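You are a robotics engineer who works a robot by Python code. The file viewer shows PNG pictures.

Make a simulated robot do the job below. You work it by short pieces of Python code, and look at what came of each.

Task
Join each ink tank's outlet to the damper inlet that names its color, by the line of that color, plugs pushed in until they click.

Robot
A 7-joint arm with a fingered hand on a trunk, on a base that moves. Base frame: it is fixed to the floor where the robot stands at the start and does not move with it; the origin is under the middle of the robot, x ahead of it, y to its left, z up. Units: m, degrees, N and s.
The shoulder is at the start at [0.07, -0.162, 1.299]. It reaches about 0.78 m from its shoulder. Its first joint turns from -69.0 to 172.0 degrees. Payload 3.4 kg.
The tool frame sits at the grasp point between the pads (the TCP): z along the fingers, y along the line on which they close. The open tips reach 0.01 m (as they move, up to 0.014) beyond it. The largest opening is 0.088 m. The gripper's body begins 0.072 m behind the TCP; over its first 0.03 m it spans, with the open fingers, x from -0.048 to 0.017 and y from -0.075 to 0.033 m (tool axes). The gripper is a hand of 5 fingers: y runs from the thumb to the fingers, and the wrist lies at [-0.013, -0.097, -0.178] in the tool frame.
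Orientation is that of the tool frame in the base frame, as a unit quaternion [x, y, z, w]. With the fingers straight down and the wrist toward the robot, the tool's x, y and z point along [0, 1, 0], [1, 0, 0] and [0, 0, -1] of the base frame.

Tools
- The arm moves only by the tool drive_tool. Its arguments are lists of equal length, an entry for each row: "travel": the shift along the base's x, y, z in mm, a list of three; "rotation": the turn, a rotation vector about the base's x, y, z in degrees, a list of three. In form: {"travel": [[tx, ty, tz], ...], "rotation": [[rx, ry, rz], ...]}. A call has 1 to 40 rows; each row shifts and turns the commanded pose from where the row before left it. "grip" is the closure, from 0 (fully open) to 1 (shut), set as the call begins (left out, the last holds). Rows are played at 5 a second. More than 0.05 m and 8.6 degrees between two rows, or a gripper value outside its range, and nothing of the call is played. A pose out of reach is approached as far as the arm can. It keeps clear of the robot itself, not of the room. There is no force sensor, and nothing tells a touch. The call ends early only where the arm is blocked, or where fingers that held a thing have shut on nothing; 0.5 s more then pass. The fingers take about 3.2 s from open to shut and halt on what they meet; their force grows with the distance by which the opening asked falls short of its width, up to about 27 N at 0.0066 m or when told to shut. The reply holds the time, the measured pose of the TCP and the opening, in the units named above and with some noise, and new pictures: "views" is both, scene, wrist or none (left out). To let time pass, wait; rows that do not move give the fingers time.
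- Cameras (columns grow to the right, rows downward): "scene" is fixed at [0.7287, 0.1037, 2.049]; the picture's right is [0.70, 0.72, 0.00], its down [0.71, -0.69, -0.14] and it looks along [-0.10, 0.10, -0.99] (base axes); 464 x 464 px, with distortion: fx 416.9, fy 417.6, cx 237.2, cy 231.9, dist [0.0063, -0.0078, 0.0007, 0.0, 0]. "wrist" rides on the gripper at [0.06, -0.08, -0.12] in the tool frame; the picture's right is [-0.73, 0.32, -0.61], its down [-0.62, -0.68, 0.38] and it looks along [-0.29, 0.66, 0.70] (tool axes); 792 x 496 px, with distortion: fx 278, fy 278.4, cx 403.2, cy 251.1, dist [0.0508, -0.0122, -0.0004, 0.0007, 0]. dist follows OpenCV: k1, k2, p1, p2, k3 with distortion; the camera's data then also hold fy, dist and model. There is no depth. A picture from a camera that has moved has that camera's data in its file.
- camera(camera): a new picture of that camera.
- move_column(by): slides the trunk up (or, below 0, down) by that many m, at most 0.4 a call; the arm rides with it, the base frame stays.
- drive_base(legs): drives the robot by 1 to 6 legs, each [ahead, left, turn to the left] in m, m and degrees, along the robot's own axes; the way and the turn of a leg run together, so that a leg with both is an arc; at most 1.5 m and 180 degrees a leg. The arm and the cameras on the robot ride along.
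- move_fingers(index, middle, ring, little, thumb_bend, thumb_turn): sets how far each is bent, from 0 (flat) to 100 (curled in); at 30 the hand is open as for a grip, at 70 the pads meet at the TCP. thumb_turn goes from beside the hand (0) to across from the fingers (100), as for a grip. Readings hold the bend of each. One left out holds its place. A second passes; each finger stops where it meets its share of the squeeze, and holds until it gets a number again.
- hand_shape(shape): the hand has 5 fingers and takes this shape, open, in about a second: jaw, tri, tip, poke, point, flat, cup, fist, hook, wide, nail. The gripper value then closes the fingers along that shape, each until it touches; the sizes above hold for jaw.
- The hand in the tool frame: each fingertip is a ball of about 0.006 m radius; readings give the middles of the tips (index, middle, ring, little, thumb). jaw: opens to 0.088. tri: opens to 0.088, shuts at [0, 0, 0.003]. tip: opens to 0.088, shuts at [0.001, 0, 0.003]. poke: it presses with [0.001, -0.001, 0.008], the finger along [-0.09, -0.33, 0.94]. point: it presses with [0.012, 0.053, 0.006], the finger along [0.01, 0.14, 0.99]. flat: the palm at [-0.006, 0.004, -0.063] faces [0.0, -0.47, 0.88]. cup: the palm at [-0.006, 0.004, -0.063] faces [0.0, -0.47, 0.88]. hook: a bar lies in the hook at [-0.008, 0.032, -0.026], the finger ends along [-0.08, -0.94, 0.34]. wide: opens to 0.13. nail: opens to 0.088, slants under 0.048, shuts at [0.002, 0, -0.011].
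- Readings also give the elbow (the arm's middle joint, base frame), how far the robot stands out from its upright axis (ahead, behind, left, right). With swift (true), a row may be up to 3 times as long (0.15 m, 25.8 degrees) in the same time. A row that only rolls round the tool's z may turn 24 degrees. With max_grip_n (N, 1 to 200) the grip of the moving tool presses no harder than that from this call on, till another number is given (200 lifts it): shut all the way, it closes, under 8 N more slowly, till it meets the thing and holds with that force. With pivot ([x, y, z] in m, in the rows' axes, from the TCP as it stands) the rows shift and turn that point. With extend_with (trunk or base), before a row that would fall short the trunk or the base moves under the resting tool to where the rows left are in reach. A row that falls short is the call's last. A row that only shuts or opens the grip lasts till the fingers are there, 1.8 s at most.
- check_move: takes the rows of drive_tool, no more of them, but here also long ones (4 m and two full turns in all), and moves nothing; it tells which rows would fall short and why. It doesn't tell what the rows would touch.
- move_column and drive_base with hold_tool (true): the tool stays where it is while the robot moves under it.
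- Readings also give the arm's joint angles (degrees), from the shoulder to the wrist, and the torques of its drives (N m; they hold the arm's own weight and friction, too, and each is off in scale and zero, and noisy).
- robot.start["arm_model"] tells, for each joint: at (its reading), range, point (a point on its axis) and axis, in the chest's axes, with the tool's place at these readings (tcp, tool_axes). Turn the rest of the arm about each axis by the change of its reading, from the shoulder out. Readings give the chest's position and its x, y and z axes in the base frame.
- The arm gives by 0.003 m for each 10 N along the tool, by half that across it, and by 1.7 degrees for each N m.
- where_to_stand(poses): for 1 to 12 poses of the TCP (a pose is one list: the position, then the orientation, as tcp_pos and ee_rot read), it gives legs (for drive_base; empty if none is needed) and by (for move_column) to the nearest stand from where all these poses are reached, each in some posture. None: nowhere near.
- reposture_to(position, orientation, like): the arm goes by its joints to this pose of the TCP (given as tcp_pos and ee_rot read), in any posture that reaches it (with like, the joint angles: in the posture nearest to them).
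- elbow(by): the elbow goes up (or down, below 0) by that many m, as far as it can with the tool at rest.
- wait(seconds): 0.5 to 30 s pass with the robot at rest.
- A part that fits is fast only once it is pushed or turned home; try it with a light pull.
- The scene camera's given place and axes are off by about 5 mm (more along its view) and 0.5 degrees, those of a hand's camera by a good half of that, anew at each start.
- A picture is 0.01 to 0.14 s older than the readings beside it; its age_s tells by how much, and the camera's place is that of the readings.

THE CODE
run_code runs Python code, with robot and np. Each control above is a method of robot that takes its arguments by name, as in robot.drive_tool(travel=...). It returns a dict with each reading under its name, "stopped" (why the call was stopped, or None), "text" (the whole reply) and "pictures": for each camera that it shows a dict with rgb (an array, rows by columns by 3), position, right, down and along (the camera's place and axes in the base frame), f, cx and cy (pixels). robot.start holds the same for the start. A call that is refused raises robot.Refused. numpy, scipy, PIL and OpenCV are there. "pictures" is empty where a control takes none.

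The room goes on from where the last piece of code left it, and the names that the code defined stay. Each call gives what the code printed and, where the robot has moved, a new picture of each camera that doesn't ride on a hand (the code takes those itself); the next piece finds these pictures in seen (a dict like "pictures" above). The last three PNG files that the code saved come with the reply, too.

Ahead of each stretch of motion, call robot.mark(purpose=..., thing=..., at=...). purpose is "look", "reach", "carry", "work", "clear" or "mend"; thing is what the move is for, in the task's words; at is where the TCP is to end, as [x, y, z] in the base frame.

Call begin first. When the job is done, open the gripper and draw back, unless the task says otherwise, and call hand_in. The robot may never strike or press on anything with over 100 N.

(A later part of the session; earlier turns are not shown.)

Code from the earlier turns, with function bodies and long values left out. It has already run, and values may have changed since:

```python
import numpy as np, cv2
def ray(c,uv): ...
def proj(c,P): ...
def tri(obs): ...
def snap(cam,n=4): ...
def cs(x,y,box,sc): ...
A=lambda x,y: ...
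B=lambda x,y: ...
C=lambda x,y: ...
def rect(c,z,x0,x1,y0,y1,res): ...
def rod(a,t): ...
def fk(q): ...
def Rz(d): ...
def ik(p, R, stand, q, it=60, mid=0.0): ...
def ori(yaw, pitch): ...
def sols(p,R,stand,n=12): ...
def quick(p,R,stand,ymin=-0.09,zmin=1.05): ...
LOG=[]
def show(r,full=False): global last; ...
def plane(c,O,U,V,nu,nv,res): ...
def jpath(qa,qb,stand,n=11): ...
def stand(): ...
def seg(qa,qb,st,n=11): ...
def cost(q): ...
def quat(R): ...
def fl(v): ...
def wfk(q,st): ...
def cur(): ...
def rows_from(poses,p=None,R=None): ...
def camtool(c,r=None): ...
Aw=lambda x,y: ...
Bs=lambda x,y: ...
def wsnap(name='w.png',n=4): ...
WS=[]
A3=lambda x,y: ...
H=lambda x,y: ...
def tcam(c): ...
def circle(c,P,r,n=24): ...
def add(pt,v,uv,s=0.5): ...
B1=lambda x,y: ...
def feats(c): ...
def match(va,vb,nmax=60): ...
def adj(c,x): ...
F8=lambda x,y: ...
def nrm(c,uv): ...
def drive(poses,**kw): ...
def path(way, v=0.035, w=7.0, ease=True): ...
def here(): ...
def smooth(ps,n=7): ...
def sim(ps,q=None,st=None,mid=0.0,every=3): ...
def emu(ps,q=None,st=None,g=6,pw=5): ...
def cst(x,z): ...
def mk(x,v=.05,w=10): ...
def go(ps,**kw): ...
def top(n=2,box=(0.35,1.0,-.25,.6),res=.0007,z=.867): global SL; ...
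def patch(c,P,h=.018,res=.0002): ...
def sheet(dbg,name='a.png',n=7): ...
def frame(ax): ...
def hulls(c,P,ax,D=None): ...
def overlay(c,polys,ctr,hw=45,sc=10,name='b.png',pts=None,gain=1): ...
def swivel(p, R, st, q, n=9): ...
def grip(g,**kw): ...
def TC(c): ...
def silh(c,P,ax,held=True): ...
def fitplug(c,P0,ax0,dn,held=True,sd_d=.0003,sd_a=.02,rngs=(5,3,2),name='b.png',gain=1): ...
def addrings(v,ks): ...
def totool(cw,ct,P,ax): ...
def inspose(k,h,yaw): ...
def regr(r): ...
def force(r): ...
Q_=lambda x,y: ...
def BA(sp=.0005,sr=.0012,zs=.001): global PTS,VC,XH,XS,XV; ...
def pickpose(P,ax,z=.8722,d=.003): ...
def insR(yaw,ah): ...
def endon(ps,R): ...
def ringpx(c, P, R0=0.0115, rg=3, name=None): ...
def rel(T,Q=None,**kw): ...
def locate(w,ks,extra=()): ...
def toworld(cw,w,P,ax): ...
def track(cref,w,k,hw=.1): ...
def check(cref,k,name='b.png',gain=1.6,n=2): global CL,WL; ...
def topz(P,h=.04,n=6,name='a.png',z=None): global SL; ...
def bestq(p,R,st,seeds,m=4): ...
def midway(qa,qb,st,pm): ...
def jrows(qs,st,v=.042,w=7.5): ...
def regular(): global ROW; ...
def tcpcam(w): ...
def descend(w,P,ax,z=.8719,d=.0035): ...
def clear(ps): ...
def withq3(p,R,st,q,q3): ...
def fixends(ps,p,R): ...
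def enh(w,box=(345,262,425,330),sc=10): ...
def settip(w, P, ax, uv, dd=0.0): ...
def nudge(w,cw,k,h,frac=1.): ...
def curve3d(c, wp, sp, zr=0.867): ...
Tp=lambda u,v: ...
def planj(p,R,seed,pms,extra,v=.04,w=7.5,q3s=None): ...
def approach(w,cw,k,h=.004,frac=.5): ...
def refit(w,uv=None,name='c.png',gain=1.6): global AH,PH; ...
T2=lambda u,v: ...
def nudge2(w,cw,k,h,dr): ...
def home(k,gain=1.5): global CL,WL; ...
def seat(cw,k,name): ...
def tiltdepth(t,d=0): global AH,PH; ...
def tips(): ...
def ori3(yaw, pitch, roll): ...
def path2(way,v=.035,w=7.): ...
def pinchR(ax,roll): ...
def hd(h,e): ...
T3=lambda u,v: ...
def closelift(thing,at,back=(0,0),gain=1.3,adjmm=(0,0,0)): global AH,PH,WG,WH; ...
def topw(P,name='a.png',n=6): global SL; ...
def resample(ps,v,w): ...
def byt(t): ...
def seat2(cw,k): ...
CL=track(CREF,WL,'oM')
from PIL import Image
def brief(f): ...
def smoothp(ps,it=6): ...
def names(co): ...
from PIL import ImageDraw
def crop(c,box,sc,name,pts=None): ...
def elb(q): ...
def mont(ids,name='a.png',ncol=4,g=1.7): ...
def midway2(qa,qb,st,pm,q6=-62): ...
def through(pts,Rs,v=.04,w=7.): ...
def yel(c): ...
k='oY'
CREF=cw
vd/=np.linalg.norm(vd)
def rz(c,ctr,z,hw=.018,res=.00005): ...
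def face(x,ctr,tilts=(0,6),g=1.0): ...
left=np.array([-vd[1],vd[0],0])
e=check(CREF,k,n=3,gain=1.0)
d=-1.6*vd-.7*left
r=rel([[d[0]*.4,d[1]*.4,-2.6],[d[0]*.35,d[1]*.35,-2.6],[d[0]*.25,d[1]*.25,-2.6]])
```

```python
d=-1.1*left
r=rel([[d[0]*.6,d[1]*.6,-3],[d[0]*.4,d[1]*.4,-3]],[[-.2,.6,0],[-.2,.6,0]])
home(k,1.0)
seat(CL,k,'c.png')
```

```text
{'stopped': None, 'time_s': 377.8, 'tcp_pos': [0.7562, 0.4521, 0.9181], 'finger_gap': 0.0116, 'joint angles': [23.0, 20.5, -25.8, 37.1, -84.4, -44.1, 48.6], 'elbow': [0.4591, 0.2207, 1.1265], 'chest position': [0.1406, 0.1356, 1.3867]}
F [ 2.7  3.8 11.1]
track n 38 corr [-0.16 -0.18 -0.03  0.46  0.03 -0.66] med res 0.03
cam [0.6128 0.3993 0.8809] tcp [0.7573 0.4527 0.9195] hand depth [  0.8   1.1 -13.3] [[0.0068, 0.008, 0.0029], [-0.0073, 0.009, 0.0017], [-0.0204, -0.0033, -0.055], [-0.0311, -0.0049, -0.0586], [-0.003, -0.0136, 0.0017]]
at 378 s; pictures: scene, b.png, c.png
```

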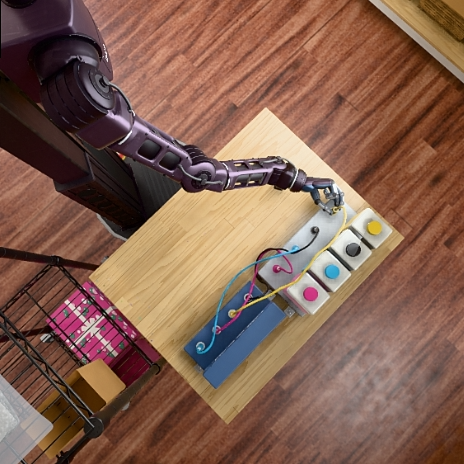

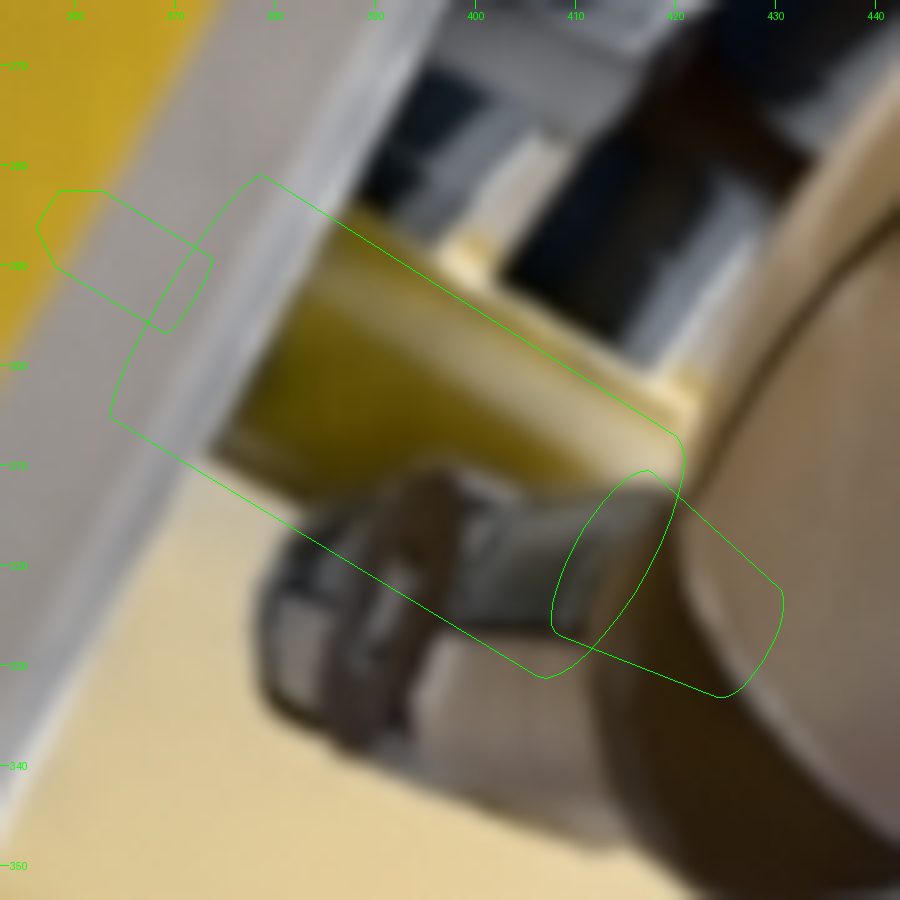

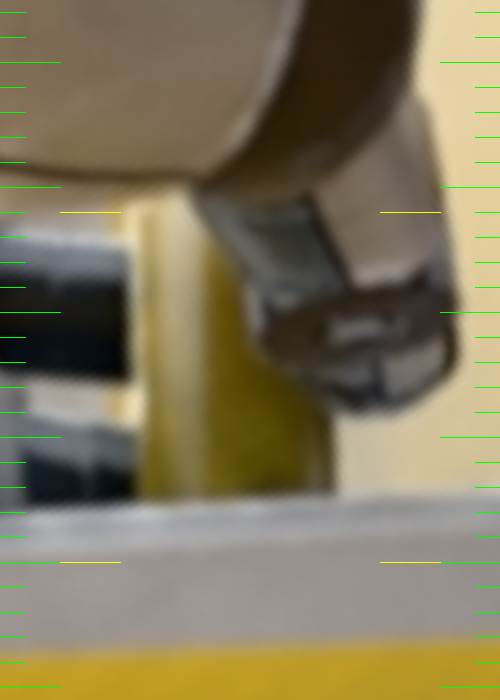

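```python
r=rel([[0,-.3,-1.8],[0,-.2,-1.7]],[[-.1,.25,0],[-.1,.25,0]])
home(k,1.0)
seat(CL,k,'c.png');S_press=np.array(Image.open('c.png'))
robot.mark(purpose='work',thing='light pull on the yellow plug in the yellow tank outlet',at=fl(cur()[0]+[0,0,.006]))
r=rel([[0,.5,5],[0,.4,4.5],[0,0,3.3]],[[.15,-.4,0],[.15,-.4,0],[.1,-.3,0]])
home(k,1.0)
seat(CL,k,'c.png');Image.fromarray(np.hstack([S_press,np.array(Image.open('c.png'))])).save('c.png')
```

```text
{'stopped': None, 'time_s': 378.5, 'tcp_pos': [0.7561, 0.4503, 0.918], 'finger_gap': 0.011, 'joint angles': [23.2, 20.5, -25.9, 36.4, -84.4, -43.7, 49.1], 'elbow': [0.4599, 0.221, 1.1291], 'chest position': [0.1388, 0.1356, 1.3878]}
F [ 2.2  3.9 15.7]
track n 37 corr [-0.23 -0.05  0.14  0.39 -0.5  -1.39] med res 0.03
cam [0.6119 0.3986 0.8805] tcp [0.7567 0.4519 0.9183] hand depth [  0.    0.4 -14.5] [[0.0068, 0.008, 0.0029], [-0.0077, 0.0097, 0.0026], [-0.0204, -0.0033, -0.055], [-0.0311, -0.0049, -0.0586], [-0.0022, -0.0153, 0.0019]]
{'stopped': None, 'time_s': 379.6, 'tcp_pos': [0.7572, 0.4498, 0.9234], 'finger_gap': 0.0105, 'joint angles': [21.2, 21.3, -24.6, 41.3, -82.5, -44.0, 45.2], 'elbow': [0.4626, 0.2116, 1.1271], 'chest position': [0.1434, 0.1371, 1.3869]}
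F [-1.9 -0.3 -3.5]
track n 38 corr [-0.9  -0.39 -0.77 -0.41  0.37  0.02] med res 0.03
cam [0.6127 0.3974 0.8841] tcp [0.7572 0.451  0.9226] hand depth [  0.7  -0.7 -10.2] [[0.0078, 0.0075, 0.0026], [-0.0067, 0.0076, 0.0018], [-0.0204, -0.0033, -0.055], [-0.0311, -0.0049, -0.0586], [0.002, -0.0153, 0.001]]
at 380 s; pictures: scene, b.png, c.png
```

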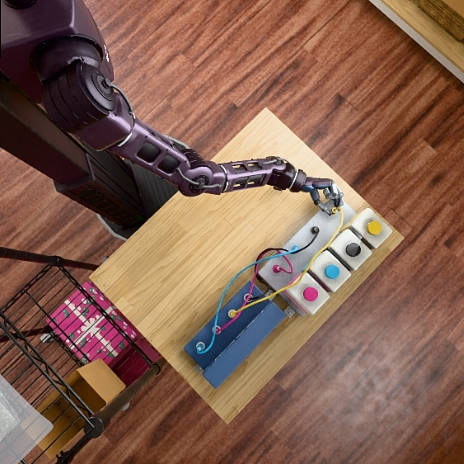

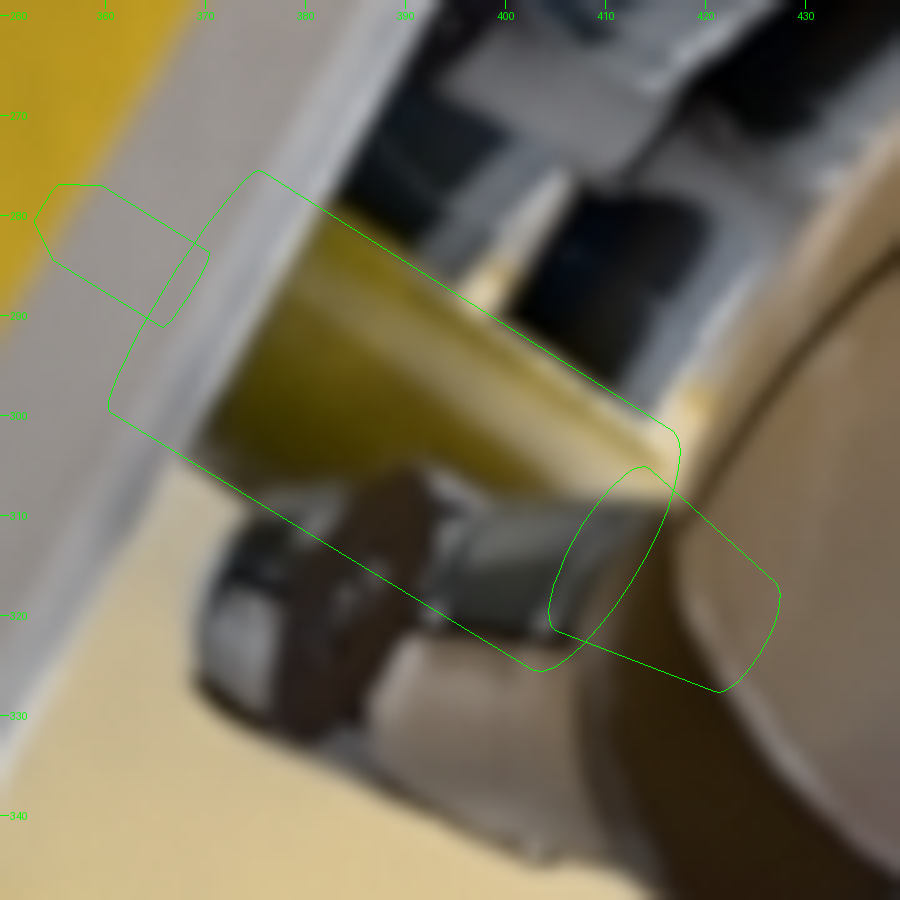

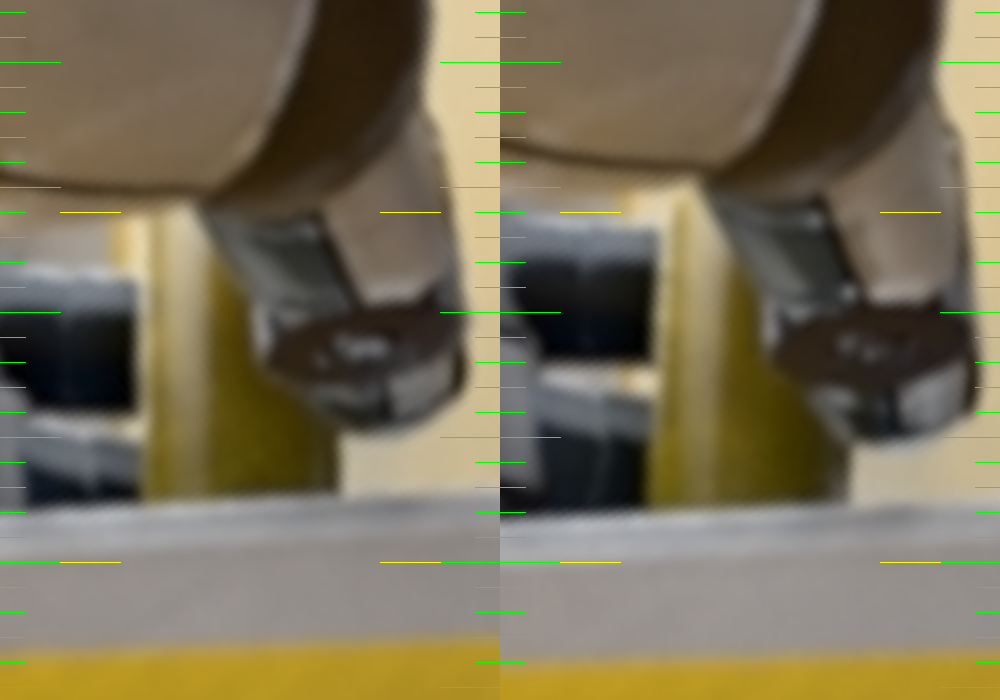

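```python
r=rel([[0,.3,2.6]])
home(k,1.0)
seat(CL,k,'c.png');Image.fromarray(np.hstack([S_press,np.array(Image.open('c.png'))])).save('c.png')
```

```text
{'stopped': None, 'time_s': 380.1, 'tcp_pos': [0.7559, 0.4502, 0.9245], 'finger_gap': 0.0106, 'joint angles': [20.7, 21.5, -24.1, 42.6, -81.8, -44.0, 43.9], 'elbow': [0.4628, 0.2071, 1.1247], 'chest position': [0.1425, 0.1355, 1.3862]}
F [-1.5 -0.8 -5.5]
track n 38 corr [-0.6  -0.7   0.19  0.1   0.02 -0.77] med res 0.03
cam [0.6128 0.3976 0.8861] tcp [0.7574 0.451  0.9242] hand depth [ 0.8 -0.6 -8.5] [[0.0068, 0.0077, 0.0025], [-0.0067, 0.0076, 0.0018], [-0.0204, -0.0033, -0.055], [-0.0311, -0.0049, -0.0586], [0.0036, -0.0141, 0.0021]]
at 380 s; pictures: scene, b.png, c.png
```

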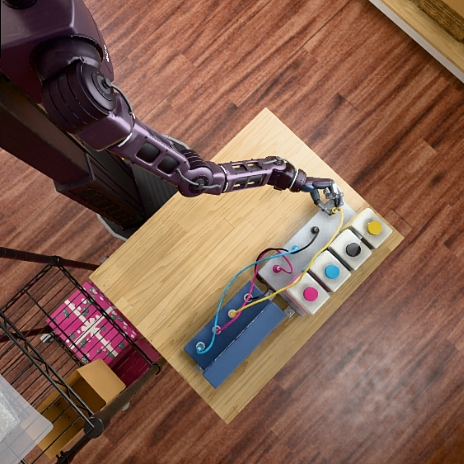

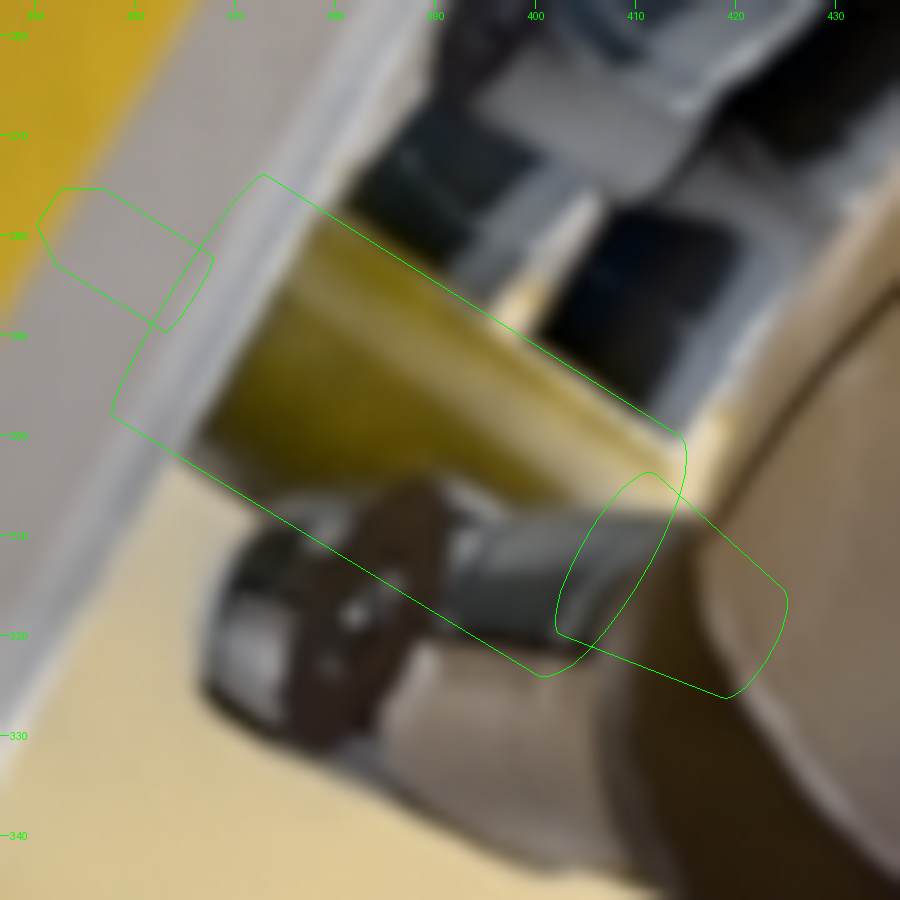

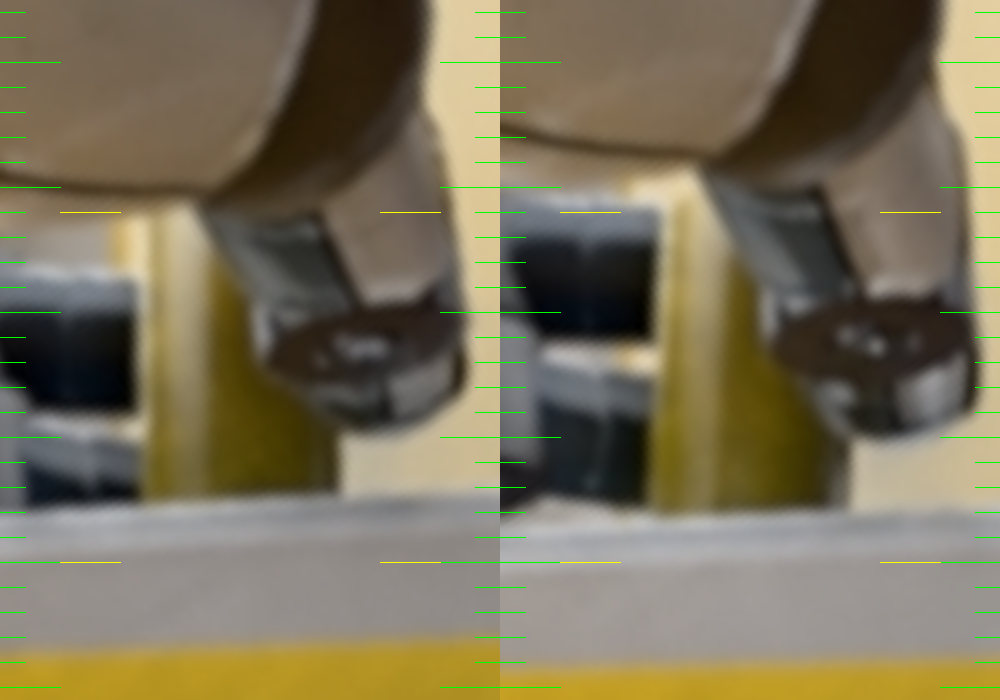

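```python
robot.mark(purpose='clear',thing='yellow line plug at the yellow tank outlet',at=[0.695,0.445,0.958])
r=grip(.68)
h=here();b=-(Rz(h[3]-90)@[1,0,0])
ps=path([h,(h[0]+.022*b[0],h[1]+.018*b[1],h[2]+.01,h[3],h[4]+1),(.695,.445,.958,h[3]-4,-76)],v=.025)
r=go(ps,grip=.45)
```

```text
{'stopped': None, 'time_s': 381.3, 'tcp_pos': [0.7568, 0.4513, 0.9262], 'finger_gap': 0.0287, 'joint angles': [20.8, 21.5, -24.1, 42.7, -81.9, -44.0, 43.9], 'elbow': [0.462, 0.2078, 1.1236], 'chest position': [0.1415, 0.1365, 1.3865]}
[[0.0065, 0.0198, 0.0033], [-0.0069, 0.0197, 0.0031], [-0.021, -0.005, -0.0495], [-0.0307, -0.0074, -0.0545], [0.0, -0.0212, 0.0031]] [9.5, 4.29, 2.08, 3.61, -0.41, -0.36, -0.07]
{'stopped': None, 'time_s': 382.8, 'tcp_pos': [0.6943, 0.4425, 0.9566], 'finger_gap': 0.0479, 'joint angles': [8.7, 18.4, -15.9, 72.5, -65.5, -52.0, 16.3], 'elbow': [0.43, 0.1639, 1.0967], 'chest position': [0.1412, 0.1361, 1.3865]}
at 383 s; pictures: scene
```

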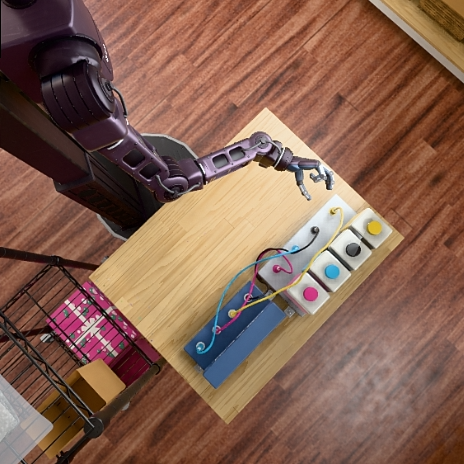

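```python
w=wsnap(n=8)
cw=track(CREF,w,'oY');ims=[]
for k_ in['oY','oK','oC','oM']:
    seat(cw,k_,'c.png');ims.append(np.array(Image.open('c.png')))
Image.fromarray(np.hstack(ims)).save('c.png');print(cw['position'])
top()
```

```text
track n 39 corr [ 0.02  1.13 -0.94  1.39  0.15 -0.55] med res 0.08
[0.5436 0.4012 0.9305]
at 383 s; pictures: w.png, c.png, a.png
```

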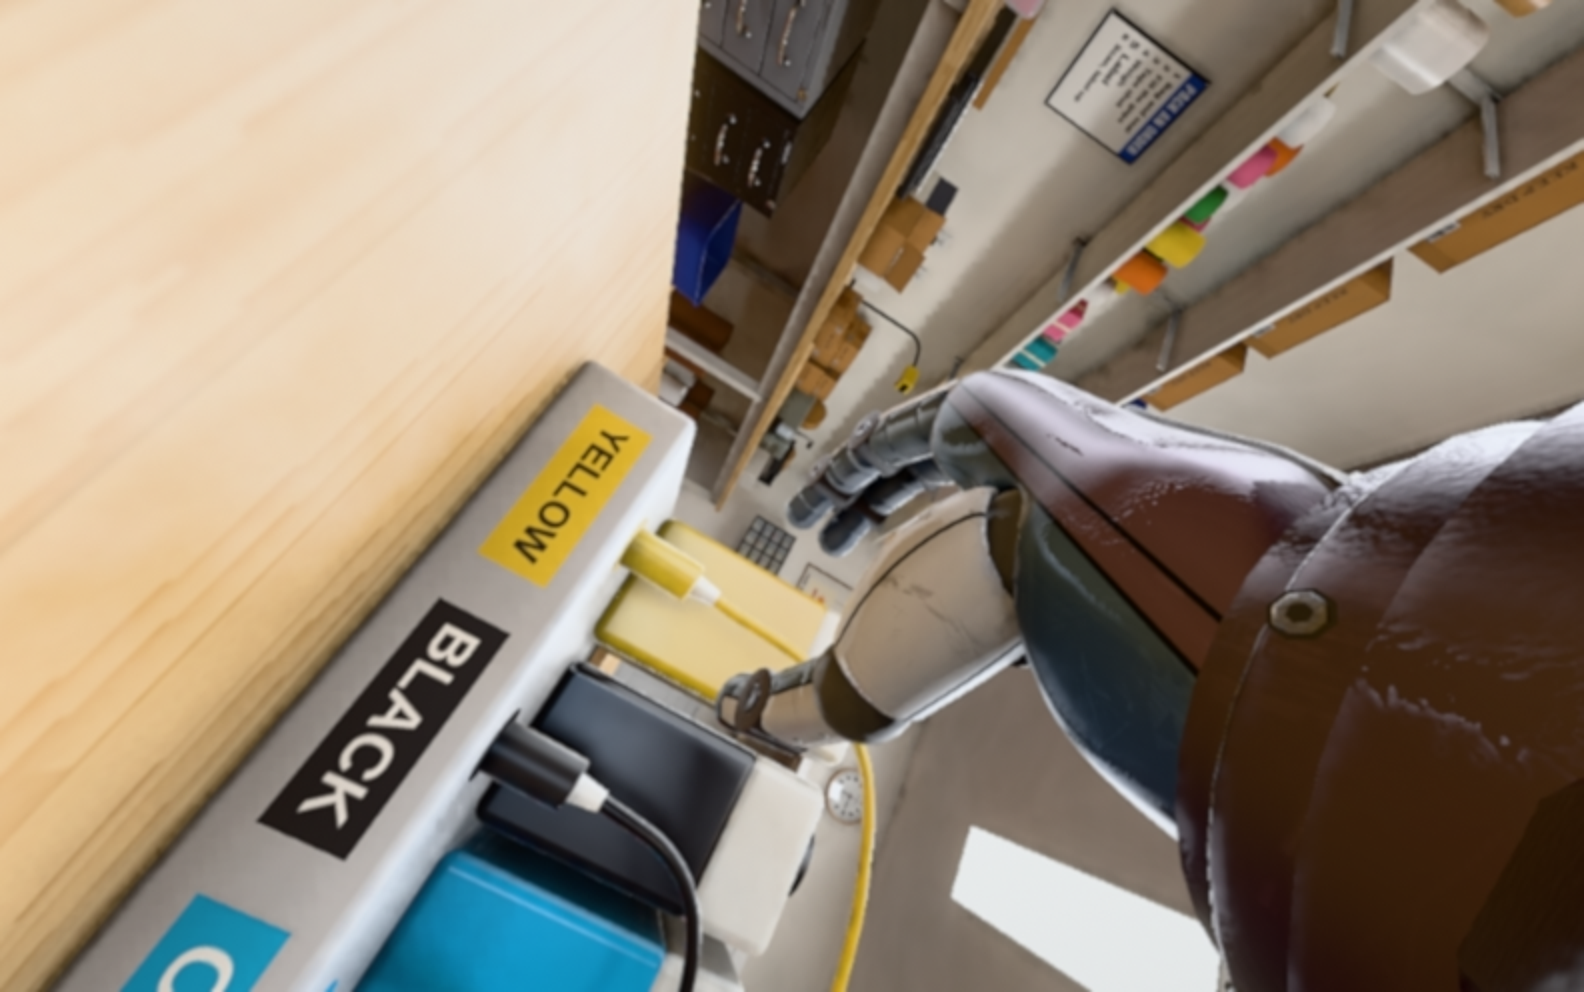

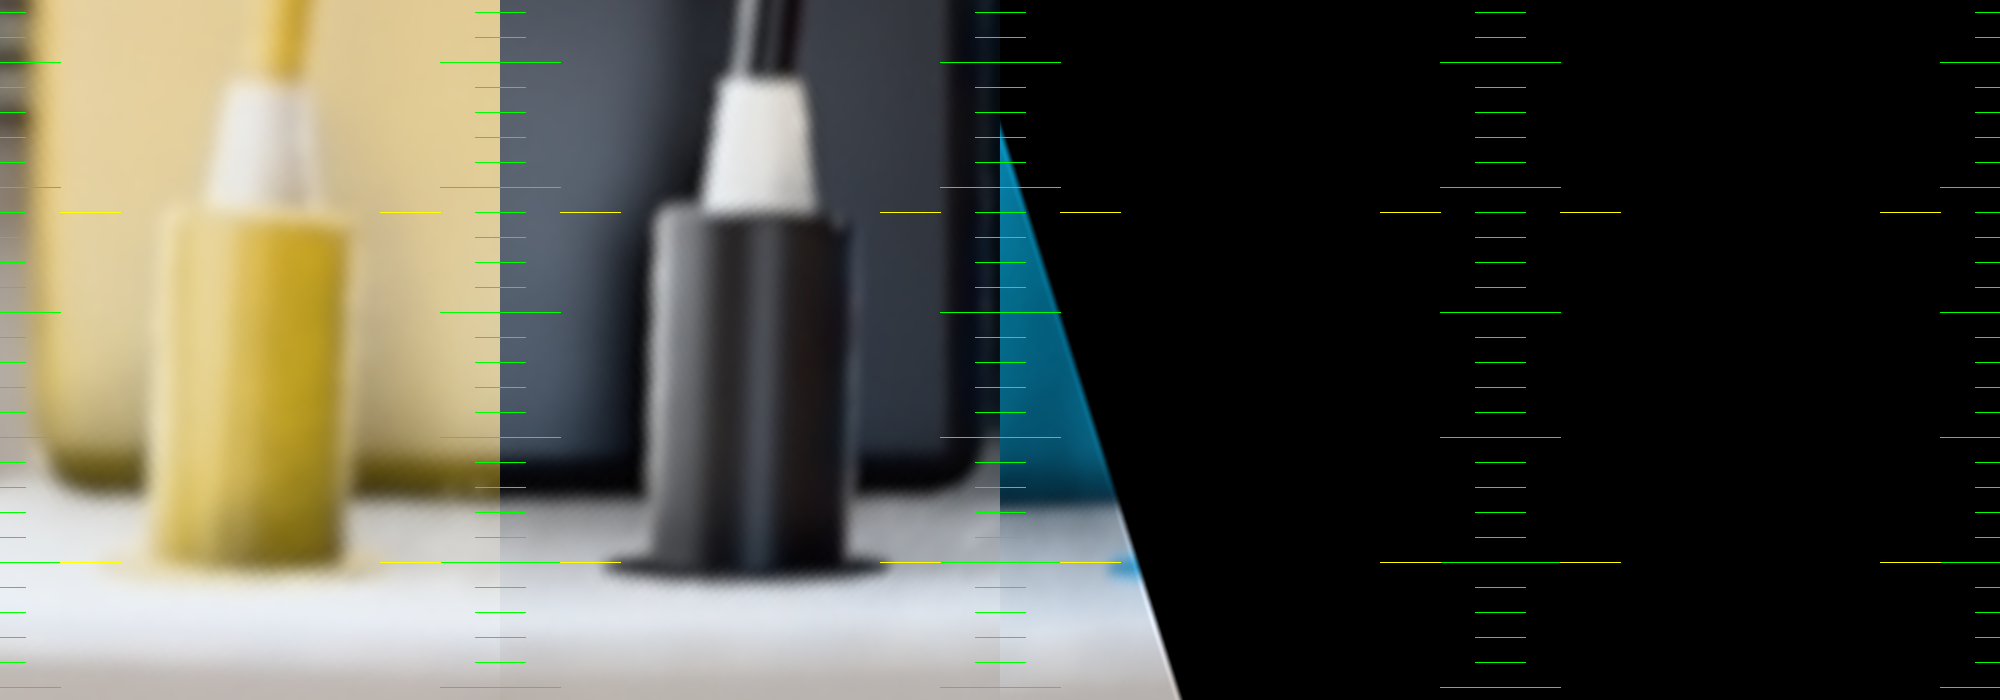

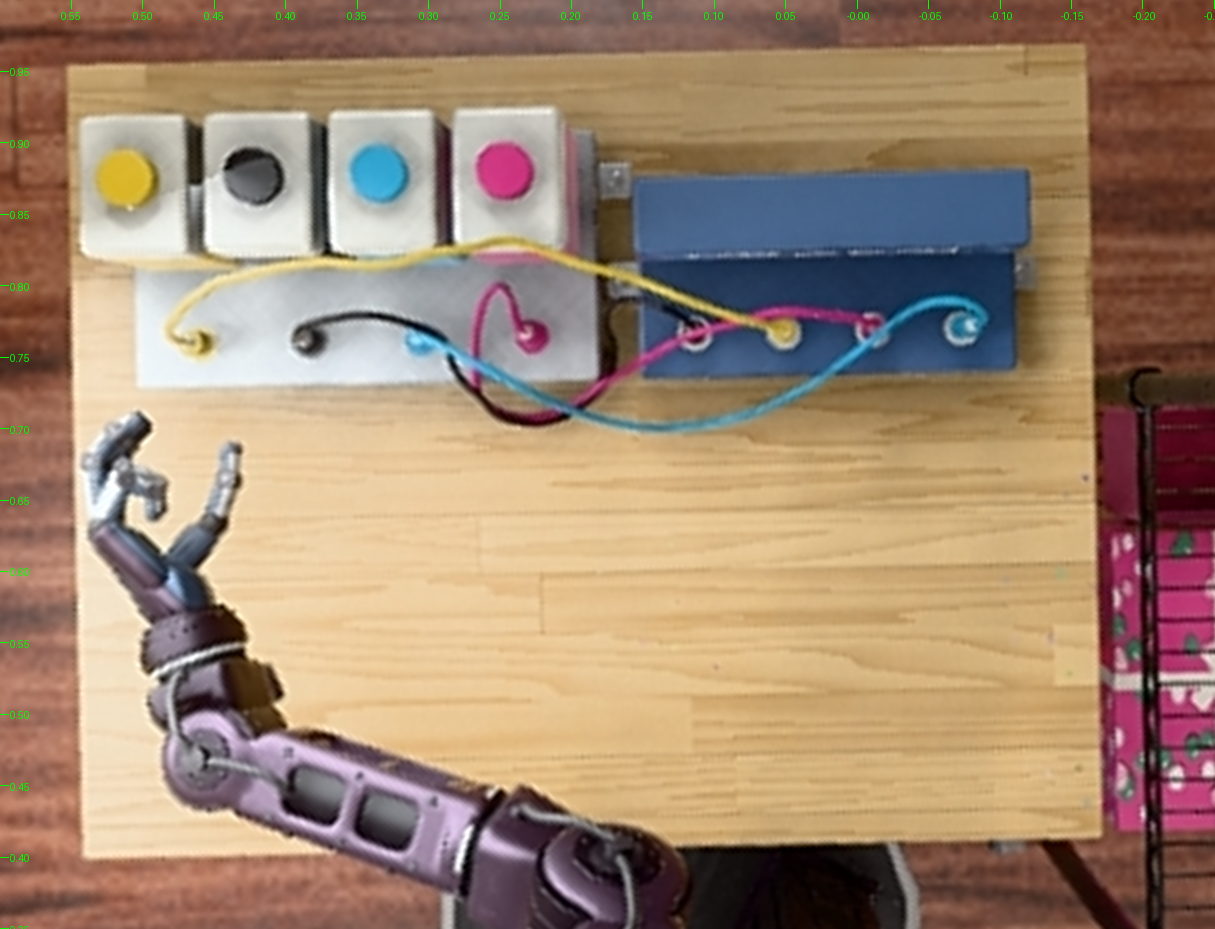

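```python
c60=locate(WS[60],['oM'])
ims=[]
for i in(124,127,128,129,130,132,134):
    c2=track(c60,WS[i],'oM');seat(c2,'oM','c.png');a=np.array(Image.open('c.png'))[:,50:450].astype(float)
    im=Image.fromarray((255*(a/255)**.7).astype(np.uint8));ImageDraw.Draw(im).text((150,680),'%d camz %.3f'%(i,c2['position'][2]),fill=(255,255,0));ims.append(np.array(im))
Image.fromarray(np.hstack(ims[:4])).save('m1.png');Image.fromarray(np.hstack(ims[4:])).save('m2.png')
for e_ in LOG:
    if 306<e_['time_s']<317:print(e_['time_s'],e_['tcp_pos'],force(e_)[1].round(1))
```

```text
pose corr [-0.52 -0.13 -0.23 -0.12  0.56 -0.03] res [-0.1 -0. ]
track n 23 corr [-0.1  -0.41 -0.77 -0.74 -0.01 -0.04] med res 0.09
track n 23 corr [ 0.29  0.91  1.06 -1.24 -0.86  0.18] med res 0.22
track n 24 corr [-0.16  0.14 -1.81  0.7   0.45 -0.11] med res 0.1
track n 22 corr [-0.84  0.25 -0.83 -0.27  0.47  0.09] med res 0.12
track n 24 corr [ 0.49  1.54 -0.03  0.26 -0.13  0.38] med res 0.11
track n 24 corr [ 0.07 -0.97 -0.35 -1.07  0.84  0.77] med res 0.1
track n 20 corr [ 0.32 -0.19  0.03 -0.55 -0.19  0.15] med res 0.08
306.4 [0.7395, 0.2215, 0.9318] [-0.4 -0.2  0.3]
307.9 [0.7595, 0.2219, 0.9253] [-2.9  0.5  1.2]
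308.7 [0.7596, 0.224, 0.9262] [-4.4  1.1  1.5]
309.7 [0.7599, 0.2226, 0.9269] [-3.8  1.5  1.7]
310.6 [0.7594, 0.2249, 0.9238] [-3.8  3.3 11.6]
311.7 [0.7579, 0.2263, 0.9222] [-6.2  6.8 16. ]
313.5 [0.7585, 0.2229, 0.928] [-6.   0.  -3.2]
314.5 [0.7601, 0.2247, 0.9244] [-6.7  1.8 14.7]
315.2 [0.7586, 0.2249, 0.924] [-7.9 -1.4  8.4]
316.5 [0.7615, 0.2264, 0.9211] [-1.  -0.8  0.6]
at 383 s; pictures: c.png, m1.png, m2.png
```

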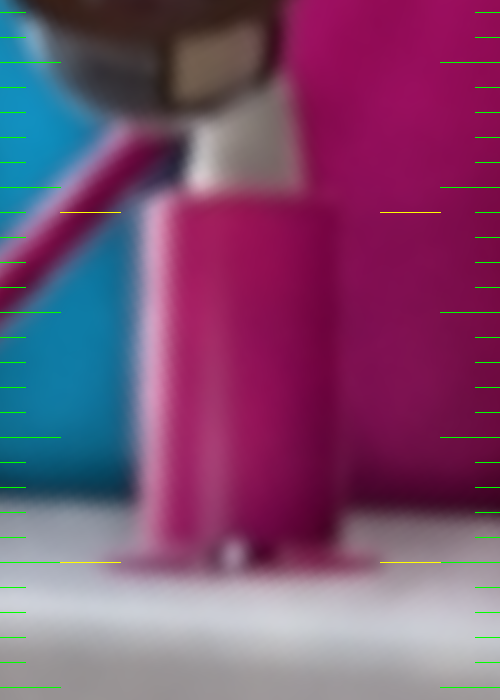

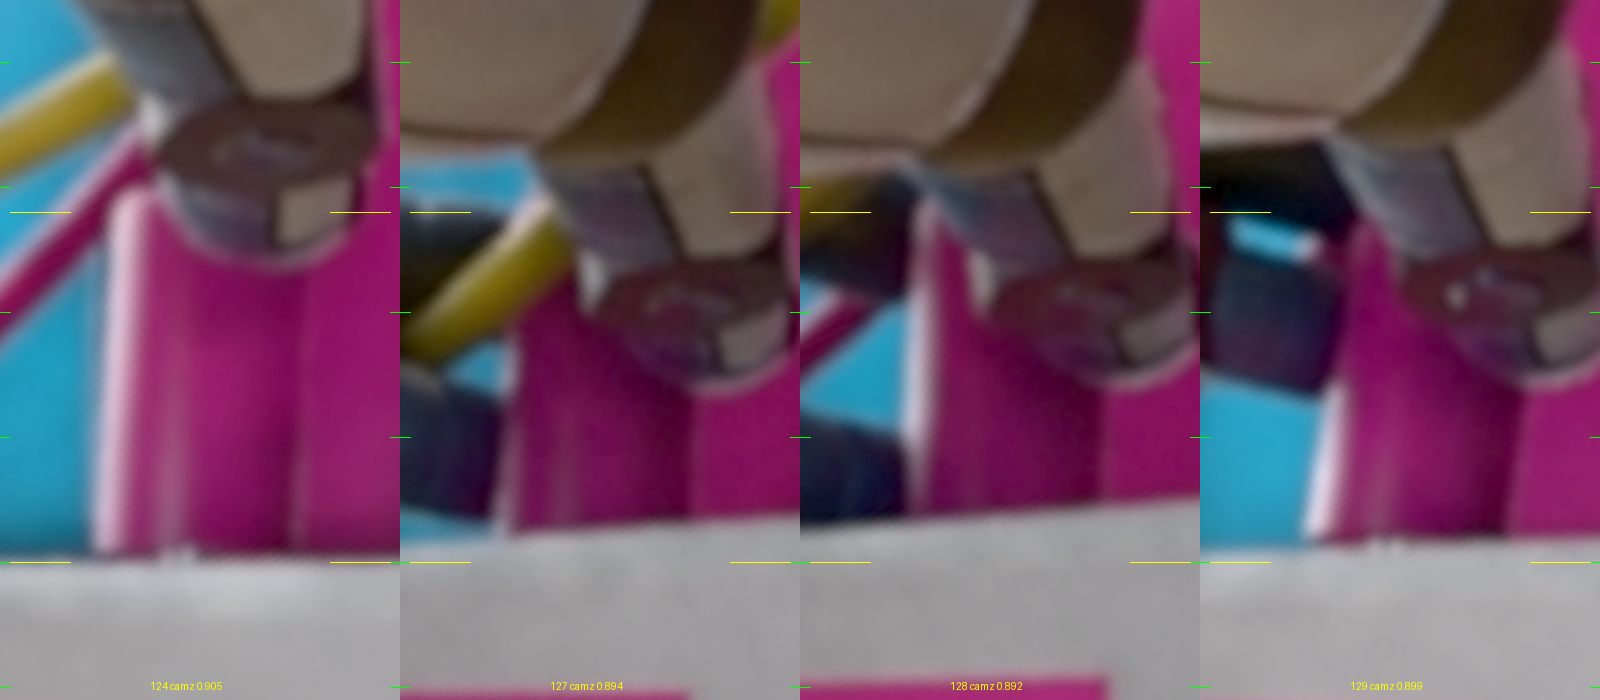

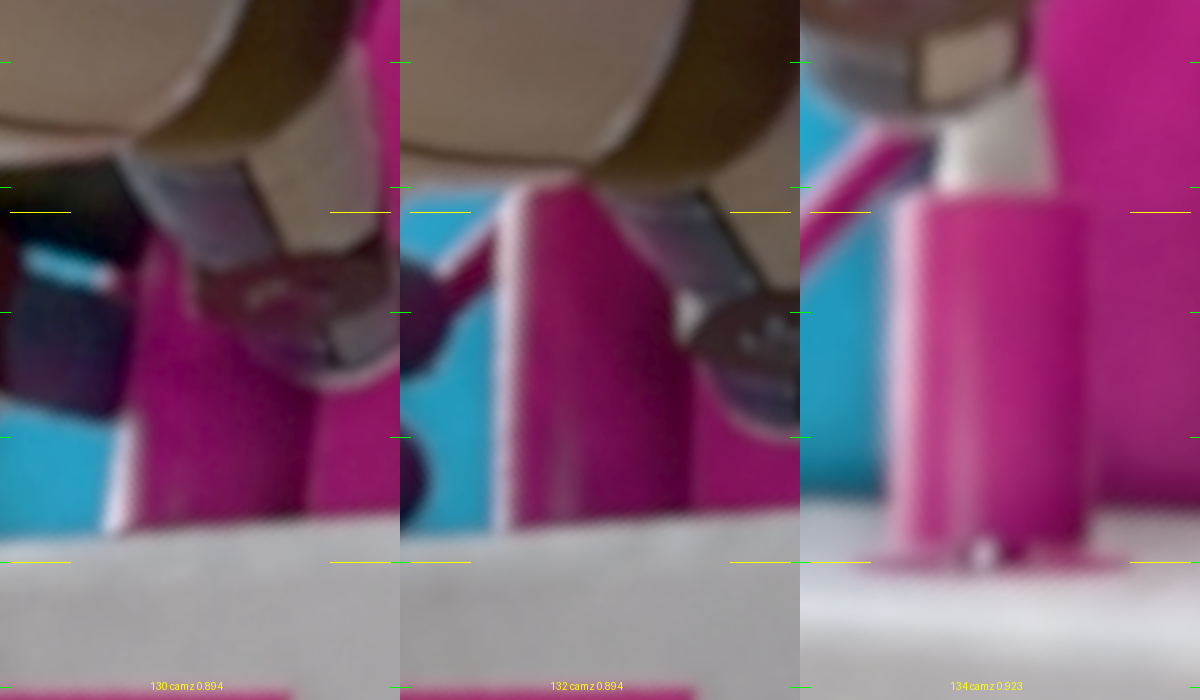

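```python
ims=[]
for i in(66,67,68,70,71,72):
    c2=track(c60,WS[i],'oM');seat(c2,'oM','c.png');a=np.array(Image.open('c.png'))[:,90:410].astype(float)
    im=Image.fromarray((255*(a/255)**.7).astype(np.uint8));d=ImageDraw.Draw(im);d.text((100,680),'%d camz %.3f'%(i,c2['position'][2]),fill=(255,255,0));ims.append(np.array(im))
Image.fromarray(np.hstack(ims)).save('m1.png')
ims=[]
for i,kk in((156,'oM'),(147,'oM'),(158,'oM'),(158,'oC'),(158,'oK'),(107,'oM')):
    try:
        c2=adj(WS[i],XH);seat(c2,kk,'c.png');a=np.array(Image.open('c.png'))[:,90:410].astype(float)
        im=Image.fromarray((255*(a/255)**.8).astype(np.uint8));d=ImageDraw.Draw(im);d.text((40,680),'%d cam %s'%(i,c2['position'].round(3)),fill=(255,255,0));ims.append(np.array(im))
    except Exception as ex:print(ex)
Image.fromarray(np.hstack(ims)).save('m2.png')
for e_ in LOG:
    if 193<e_['time_s']<202 or 106<e_['time_s']<114 or 267<e_['time_s']<274 or 295<e_['time_s']<302:print(e_['time_s'],e_['tcp_pos'],force(e_)[1].round(1))
```

```text
track n 23 corr [-0.6   0.08  0.71  0.11  0.86  0.42] med res 0.19
track n 19 corr [-0.93 -0.42  0.52 -0.58  0.63  0.2 ] med res 0.12
track n 18 corr [ 0.62  0.46  1.93 -0.5  -0.34  0.33] med res 0.14
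track n 22 corr [ 0.74 -1.48  1.03 -1.29 -0.04  0.31] med res 0.22
track n 18 corr [-0.34 -1.34  0.13 -1.1   0.38  0.14] med res 0.1
track n 21 corr [ 0.86 -0.43  0.08 -0.55 -0.87 -0.31] med res 0.09
106.8 [0.7566, 0.3762, 0.9351] [-0.  -0.3  0. ]
107.7 [0.7571, 0.3749, 0.9297] [-1.1  0.6  3.9]
108.6 [0.757, 0.3757, 0.9281] [-0.3  1.4  6.4]
109.5 [0.7567, 0.3762, 0.9259] [0.1 1.6 8.8]
110.3 [0.7561, 0.3767, 0.9219] [-0.3  2.  12.3]
111.0 [0.7559, 0.3764, 0.9179] [-2.3  2.2 12.3]
112.3 [0.7561, 0.376, 0.9227] [-4.8  0.4 -1.4]
113.8 [0.7554, 0.3746, 0.9241] [-0.3 -0.2  0.2]
193.4 [0.7609, 0.2243, 0.9361] [-2.  -0.7  0.8]
194.3 [0.7603, 0.2244, 0.9331] [-1.8 -0.8  1. ]
195.2 [0.7598, 0.2259, 0.9281] [-1.2  1.3  5.6]
196.1 [0.76, 0.2251, 0.9248] [-2.1  1.6 12.5]
196.8 [0.7604, 0.2241, 0.9181] [-5.2 -0.2 12. ]
197.5 [0.7603, 0.2239, 0.9203] [-2.9 -1.2 10.8]
198.8 [0.7594, 0.2247, 0.915] [-5.9 -1.5 11.4]
199.7 [0.7586, 0.2219, 0.9157] [-3.4 -2.  -4.9]
201.1 [0.7603, 0.2249, 0.9172] [-0.5 -0.4  0.5]
268.1 [0.7587, 0.3013, 0.931] [-1.5  0.1  4.3]
268.8 [0.7607, 0.3011, 0.9283] [-0.5  0.8  7.3]
269.9 [0.7616, 0.3003, 0.9211] [-0.6  1.   9.9]
270.7 [0.7594, 0.2995, 0.9184] [-3.2  1.5 15.4]
271.7 [0.7605, 0.2992, 0.924] [-2.5  0.4 -3.1]
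272.4 [0.7613, 0.2986, 0.925] [-3.8 -0.4 -5.7]
273.8 [0.7612, 0.3001, 0.9259] [-0.4 -0.1  0.3]
295.2 [0.7626, 0.0571, 0.9322] [-1.2 -1.   0.7]
296.6 [0.7637, 0.0567, 0.928] [-2.6 -0.1  5.4]
297.9 [0.7637, 0.0589, 0.9209] [-2.2  1.3  9.4]
298.7 [0.7637, 0.0564, 0.9193] [-3.   1.9 12.7]
299.3 [0.7629, 0.056, 0.9171] [-4.   1.3 15.8]
300.4 [0.7639, 0.0542, 0.9213] [-3.  -0.5 -3.2]
301.0 [0.7639, 0.0561, 0.9242] [-2.5 -0.3 -5.2]
at 383 s; pictures: m1.png, c.png, m2.png
```

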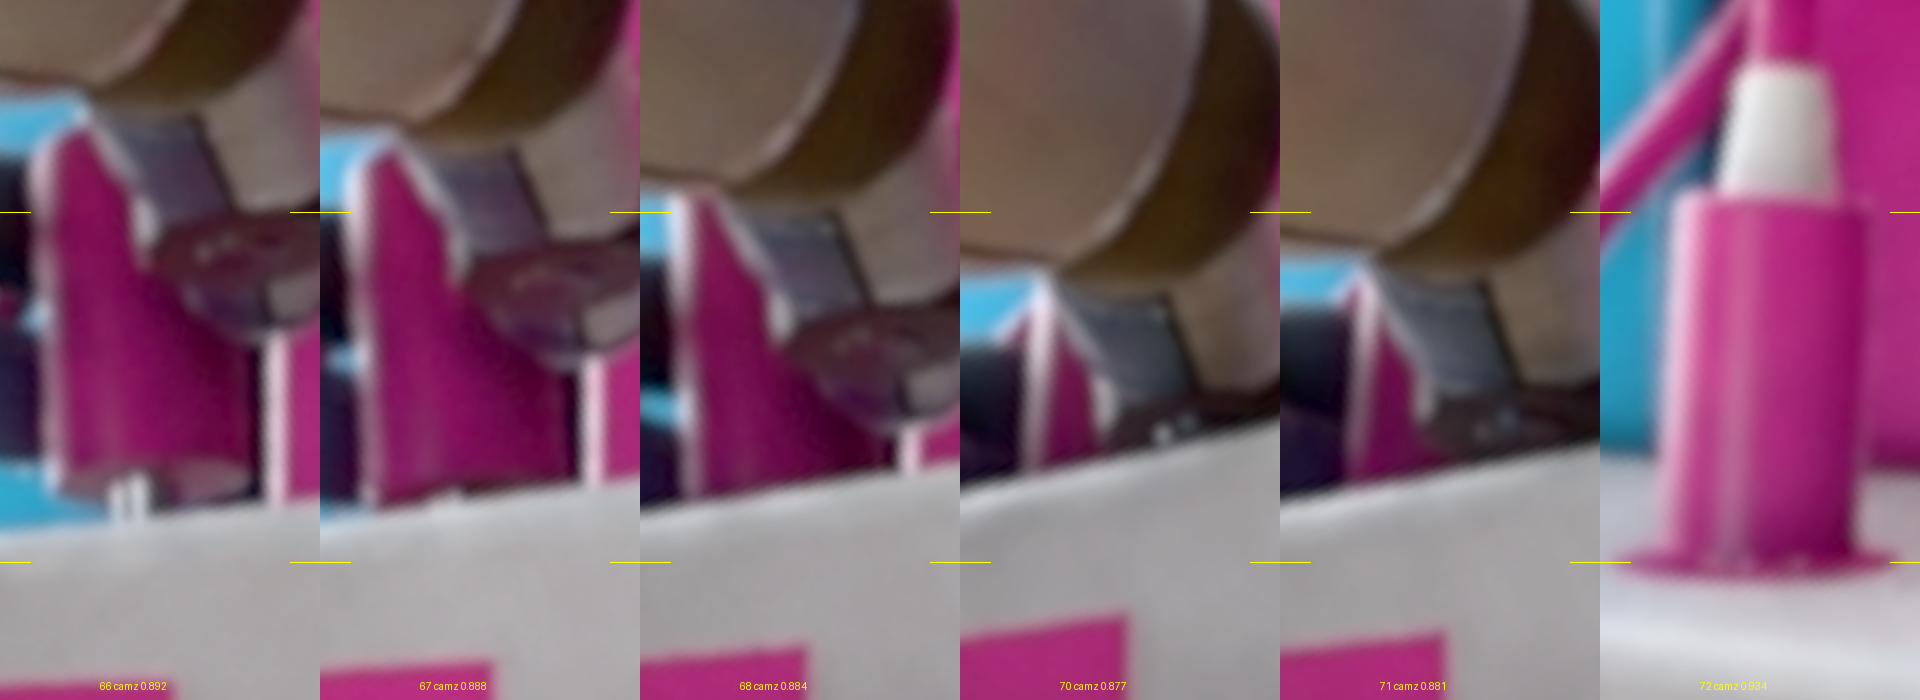

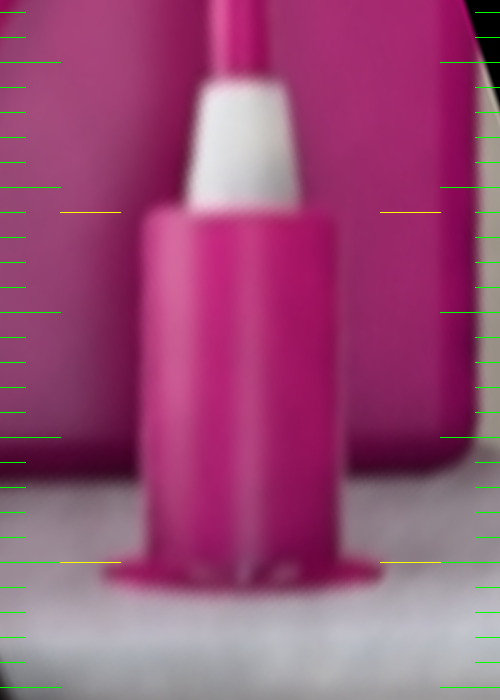

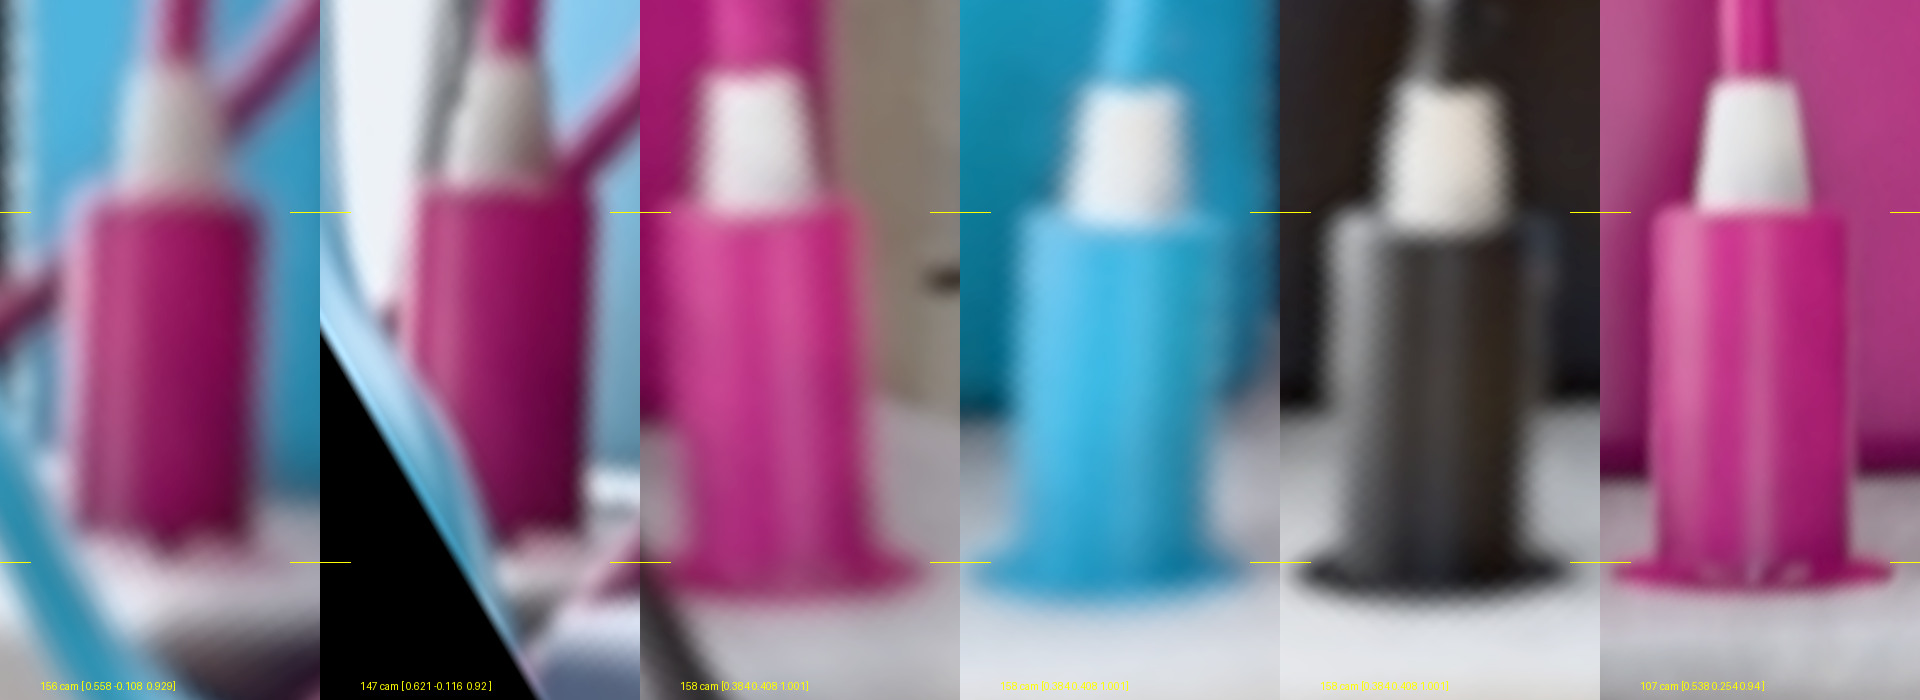

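```python
h=here()
ps=path([h,(.655,.37,.953,76,-77),(.652,.245,.943,80,-77)],v=.032)
print(robot.check_move(**rows_from(ps))['text'].split('\n')[0],len(ps))
robot.mark(purpose='look',thing='seat of the magenta plug in the magenta tank outlet',at=[.652,.245,.943])
r=go(ps,grip=.70)
```

```text
every row is in reach 9
{'stopped': None, 'time_s': 385.1, 'tcp_pos': [0.6513, 0.2447, 0.9443], 'finger_gap': 0.0264, 'joint angles': [-30.2, 32.0, -10.2, 97.5, -75.2, -52.3, 36.0], 'elbow': [0.4142, -0.0306, 1.1436], 'chest position': [0.1417, 0.1341, 1.3874]}
at 385 s; pictures: scene
```

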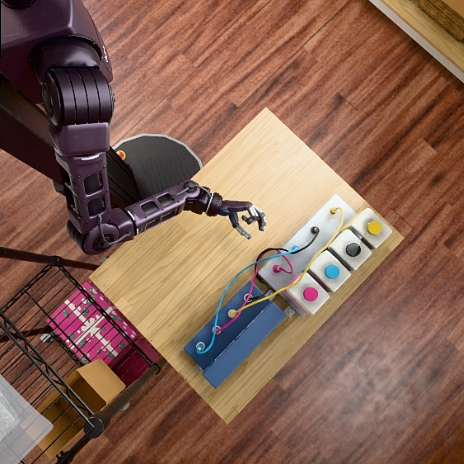

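```python
w=wsnap(n=12);WM=w
cw=track(c60,w,'oM');ims=[]
for k_ in['oK','oC','oM','d1']:
    seat(cw,k_,'c.png');ims.append(np.array(Image.open('c.png')))
Image.fromarray(np.hstack(ims)).save('c.png');print(cw['position'])
top(4)
```

```text
track n 18 corr [ 1.61 -0.79 -0.29 -1.11 -1.47 -0.01] med res 0.17
[0.5061 0.188  0.9147]
at 385 s; pictures: w.png, c.png, a.png
```

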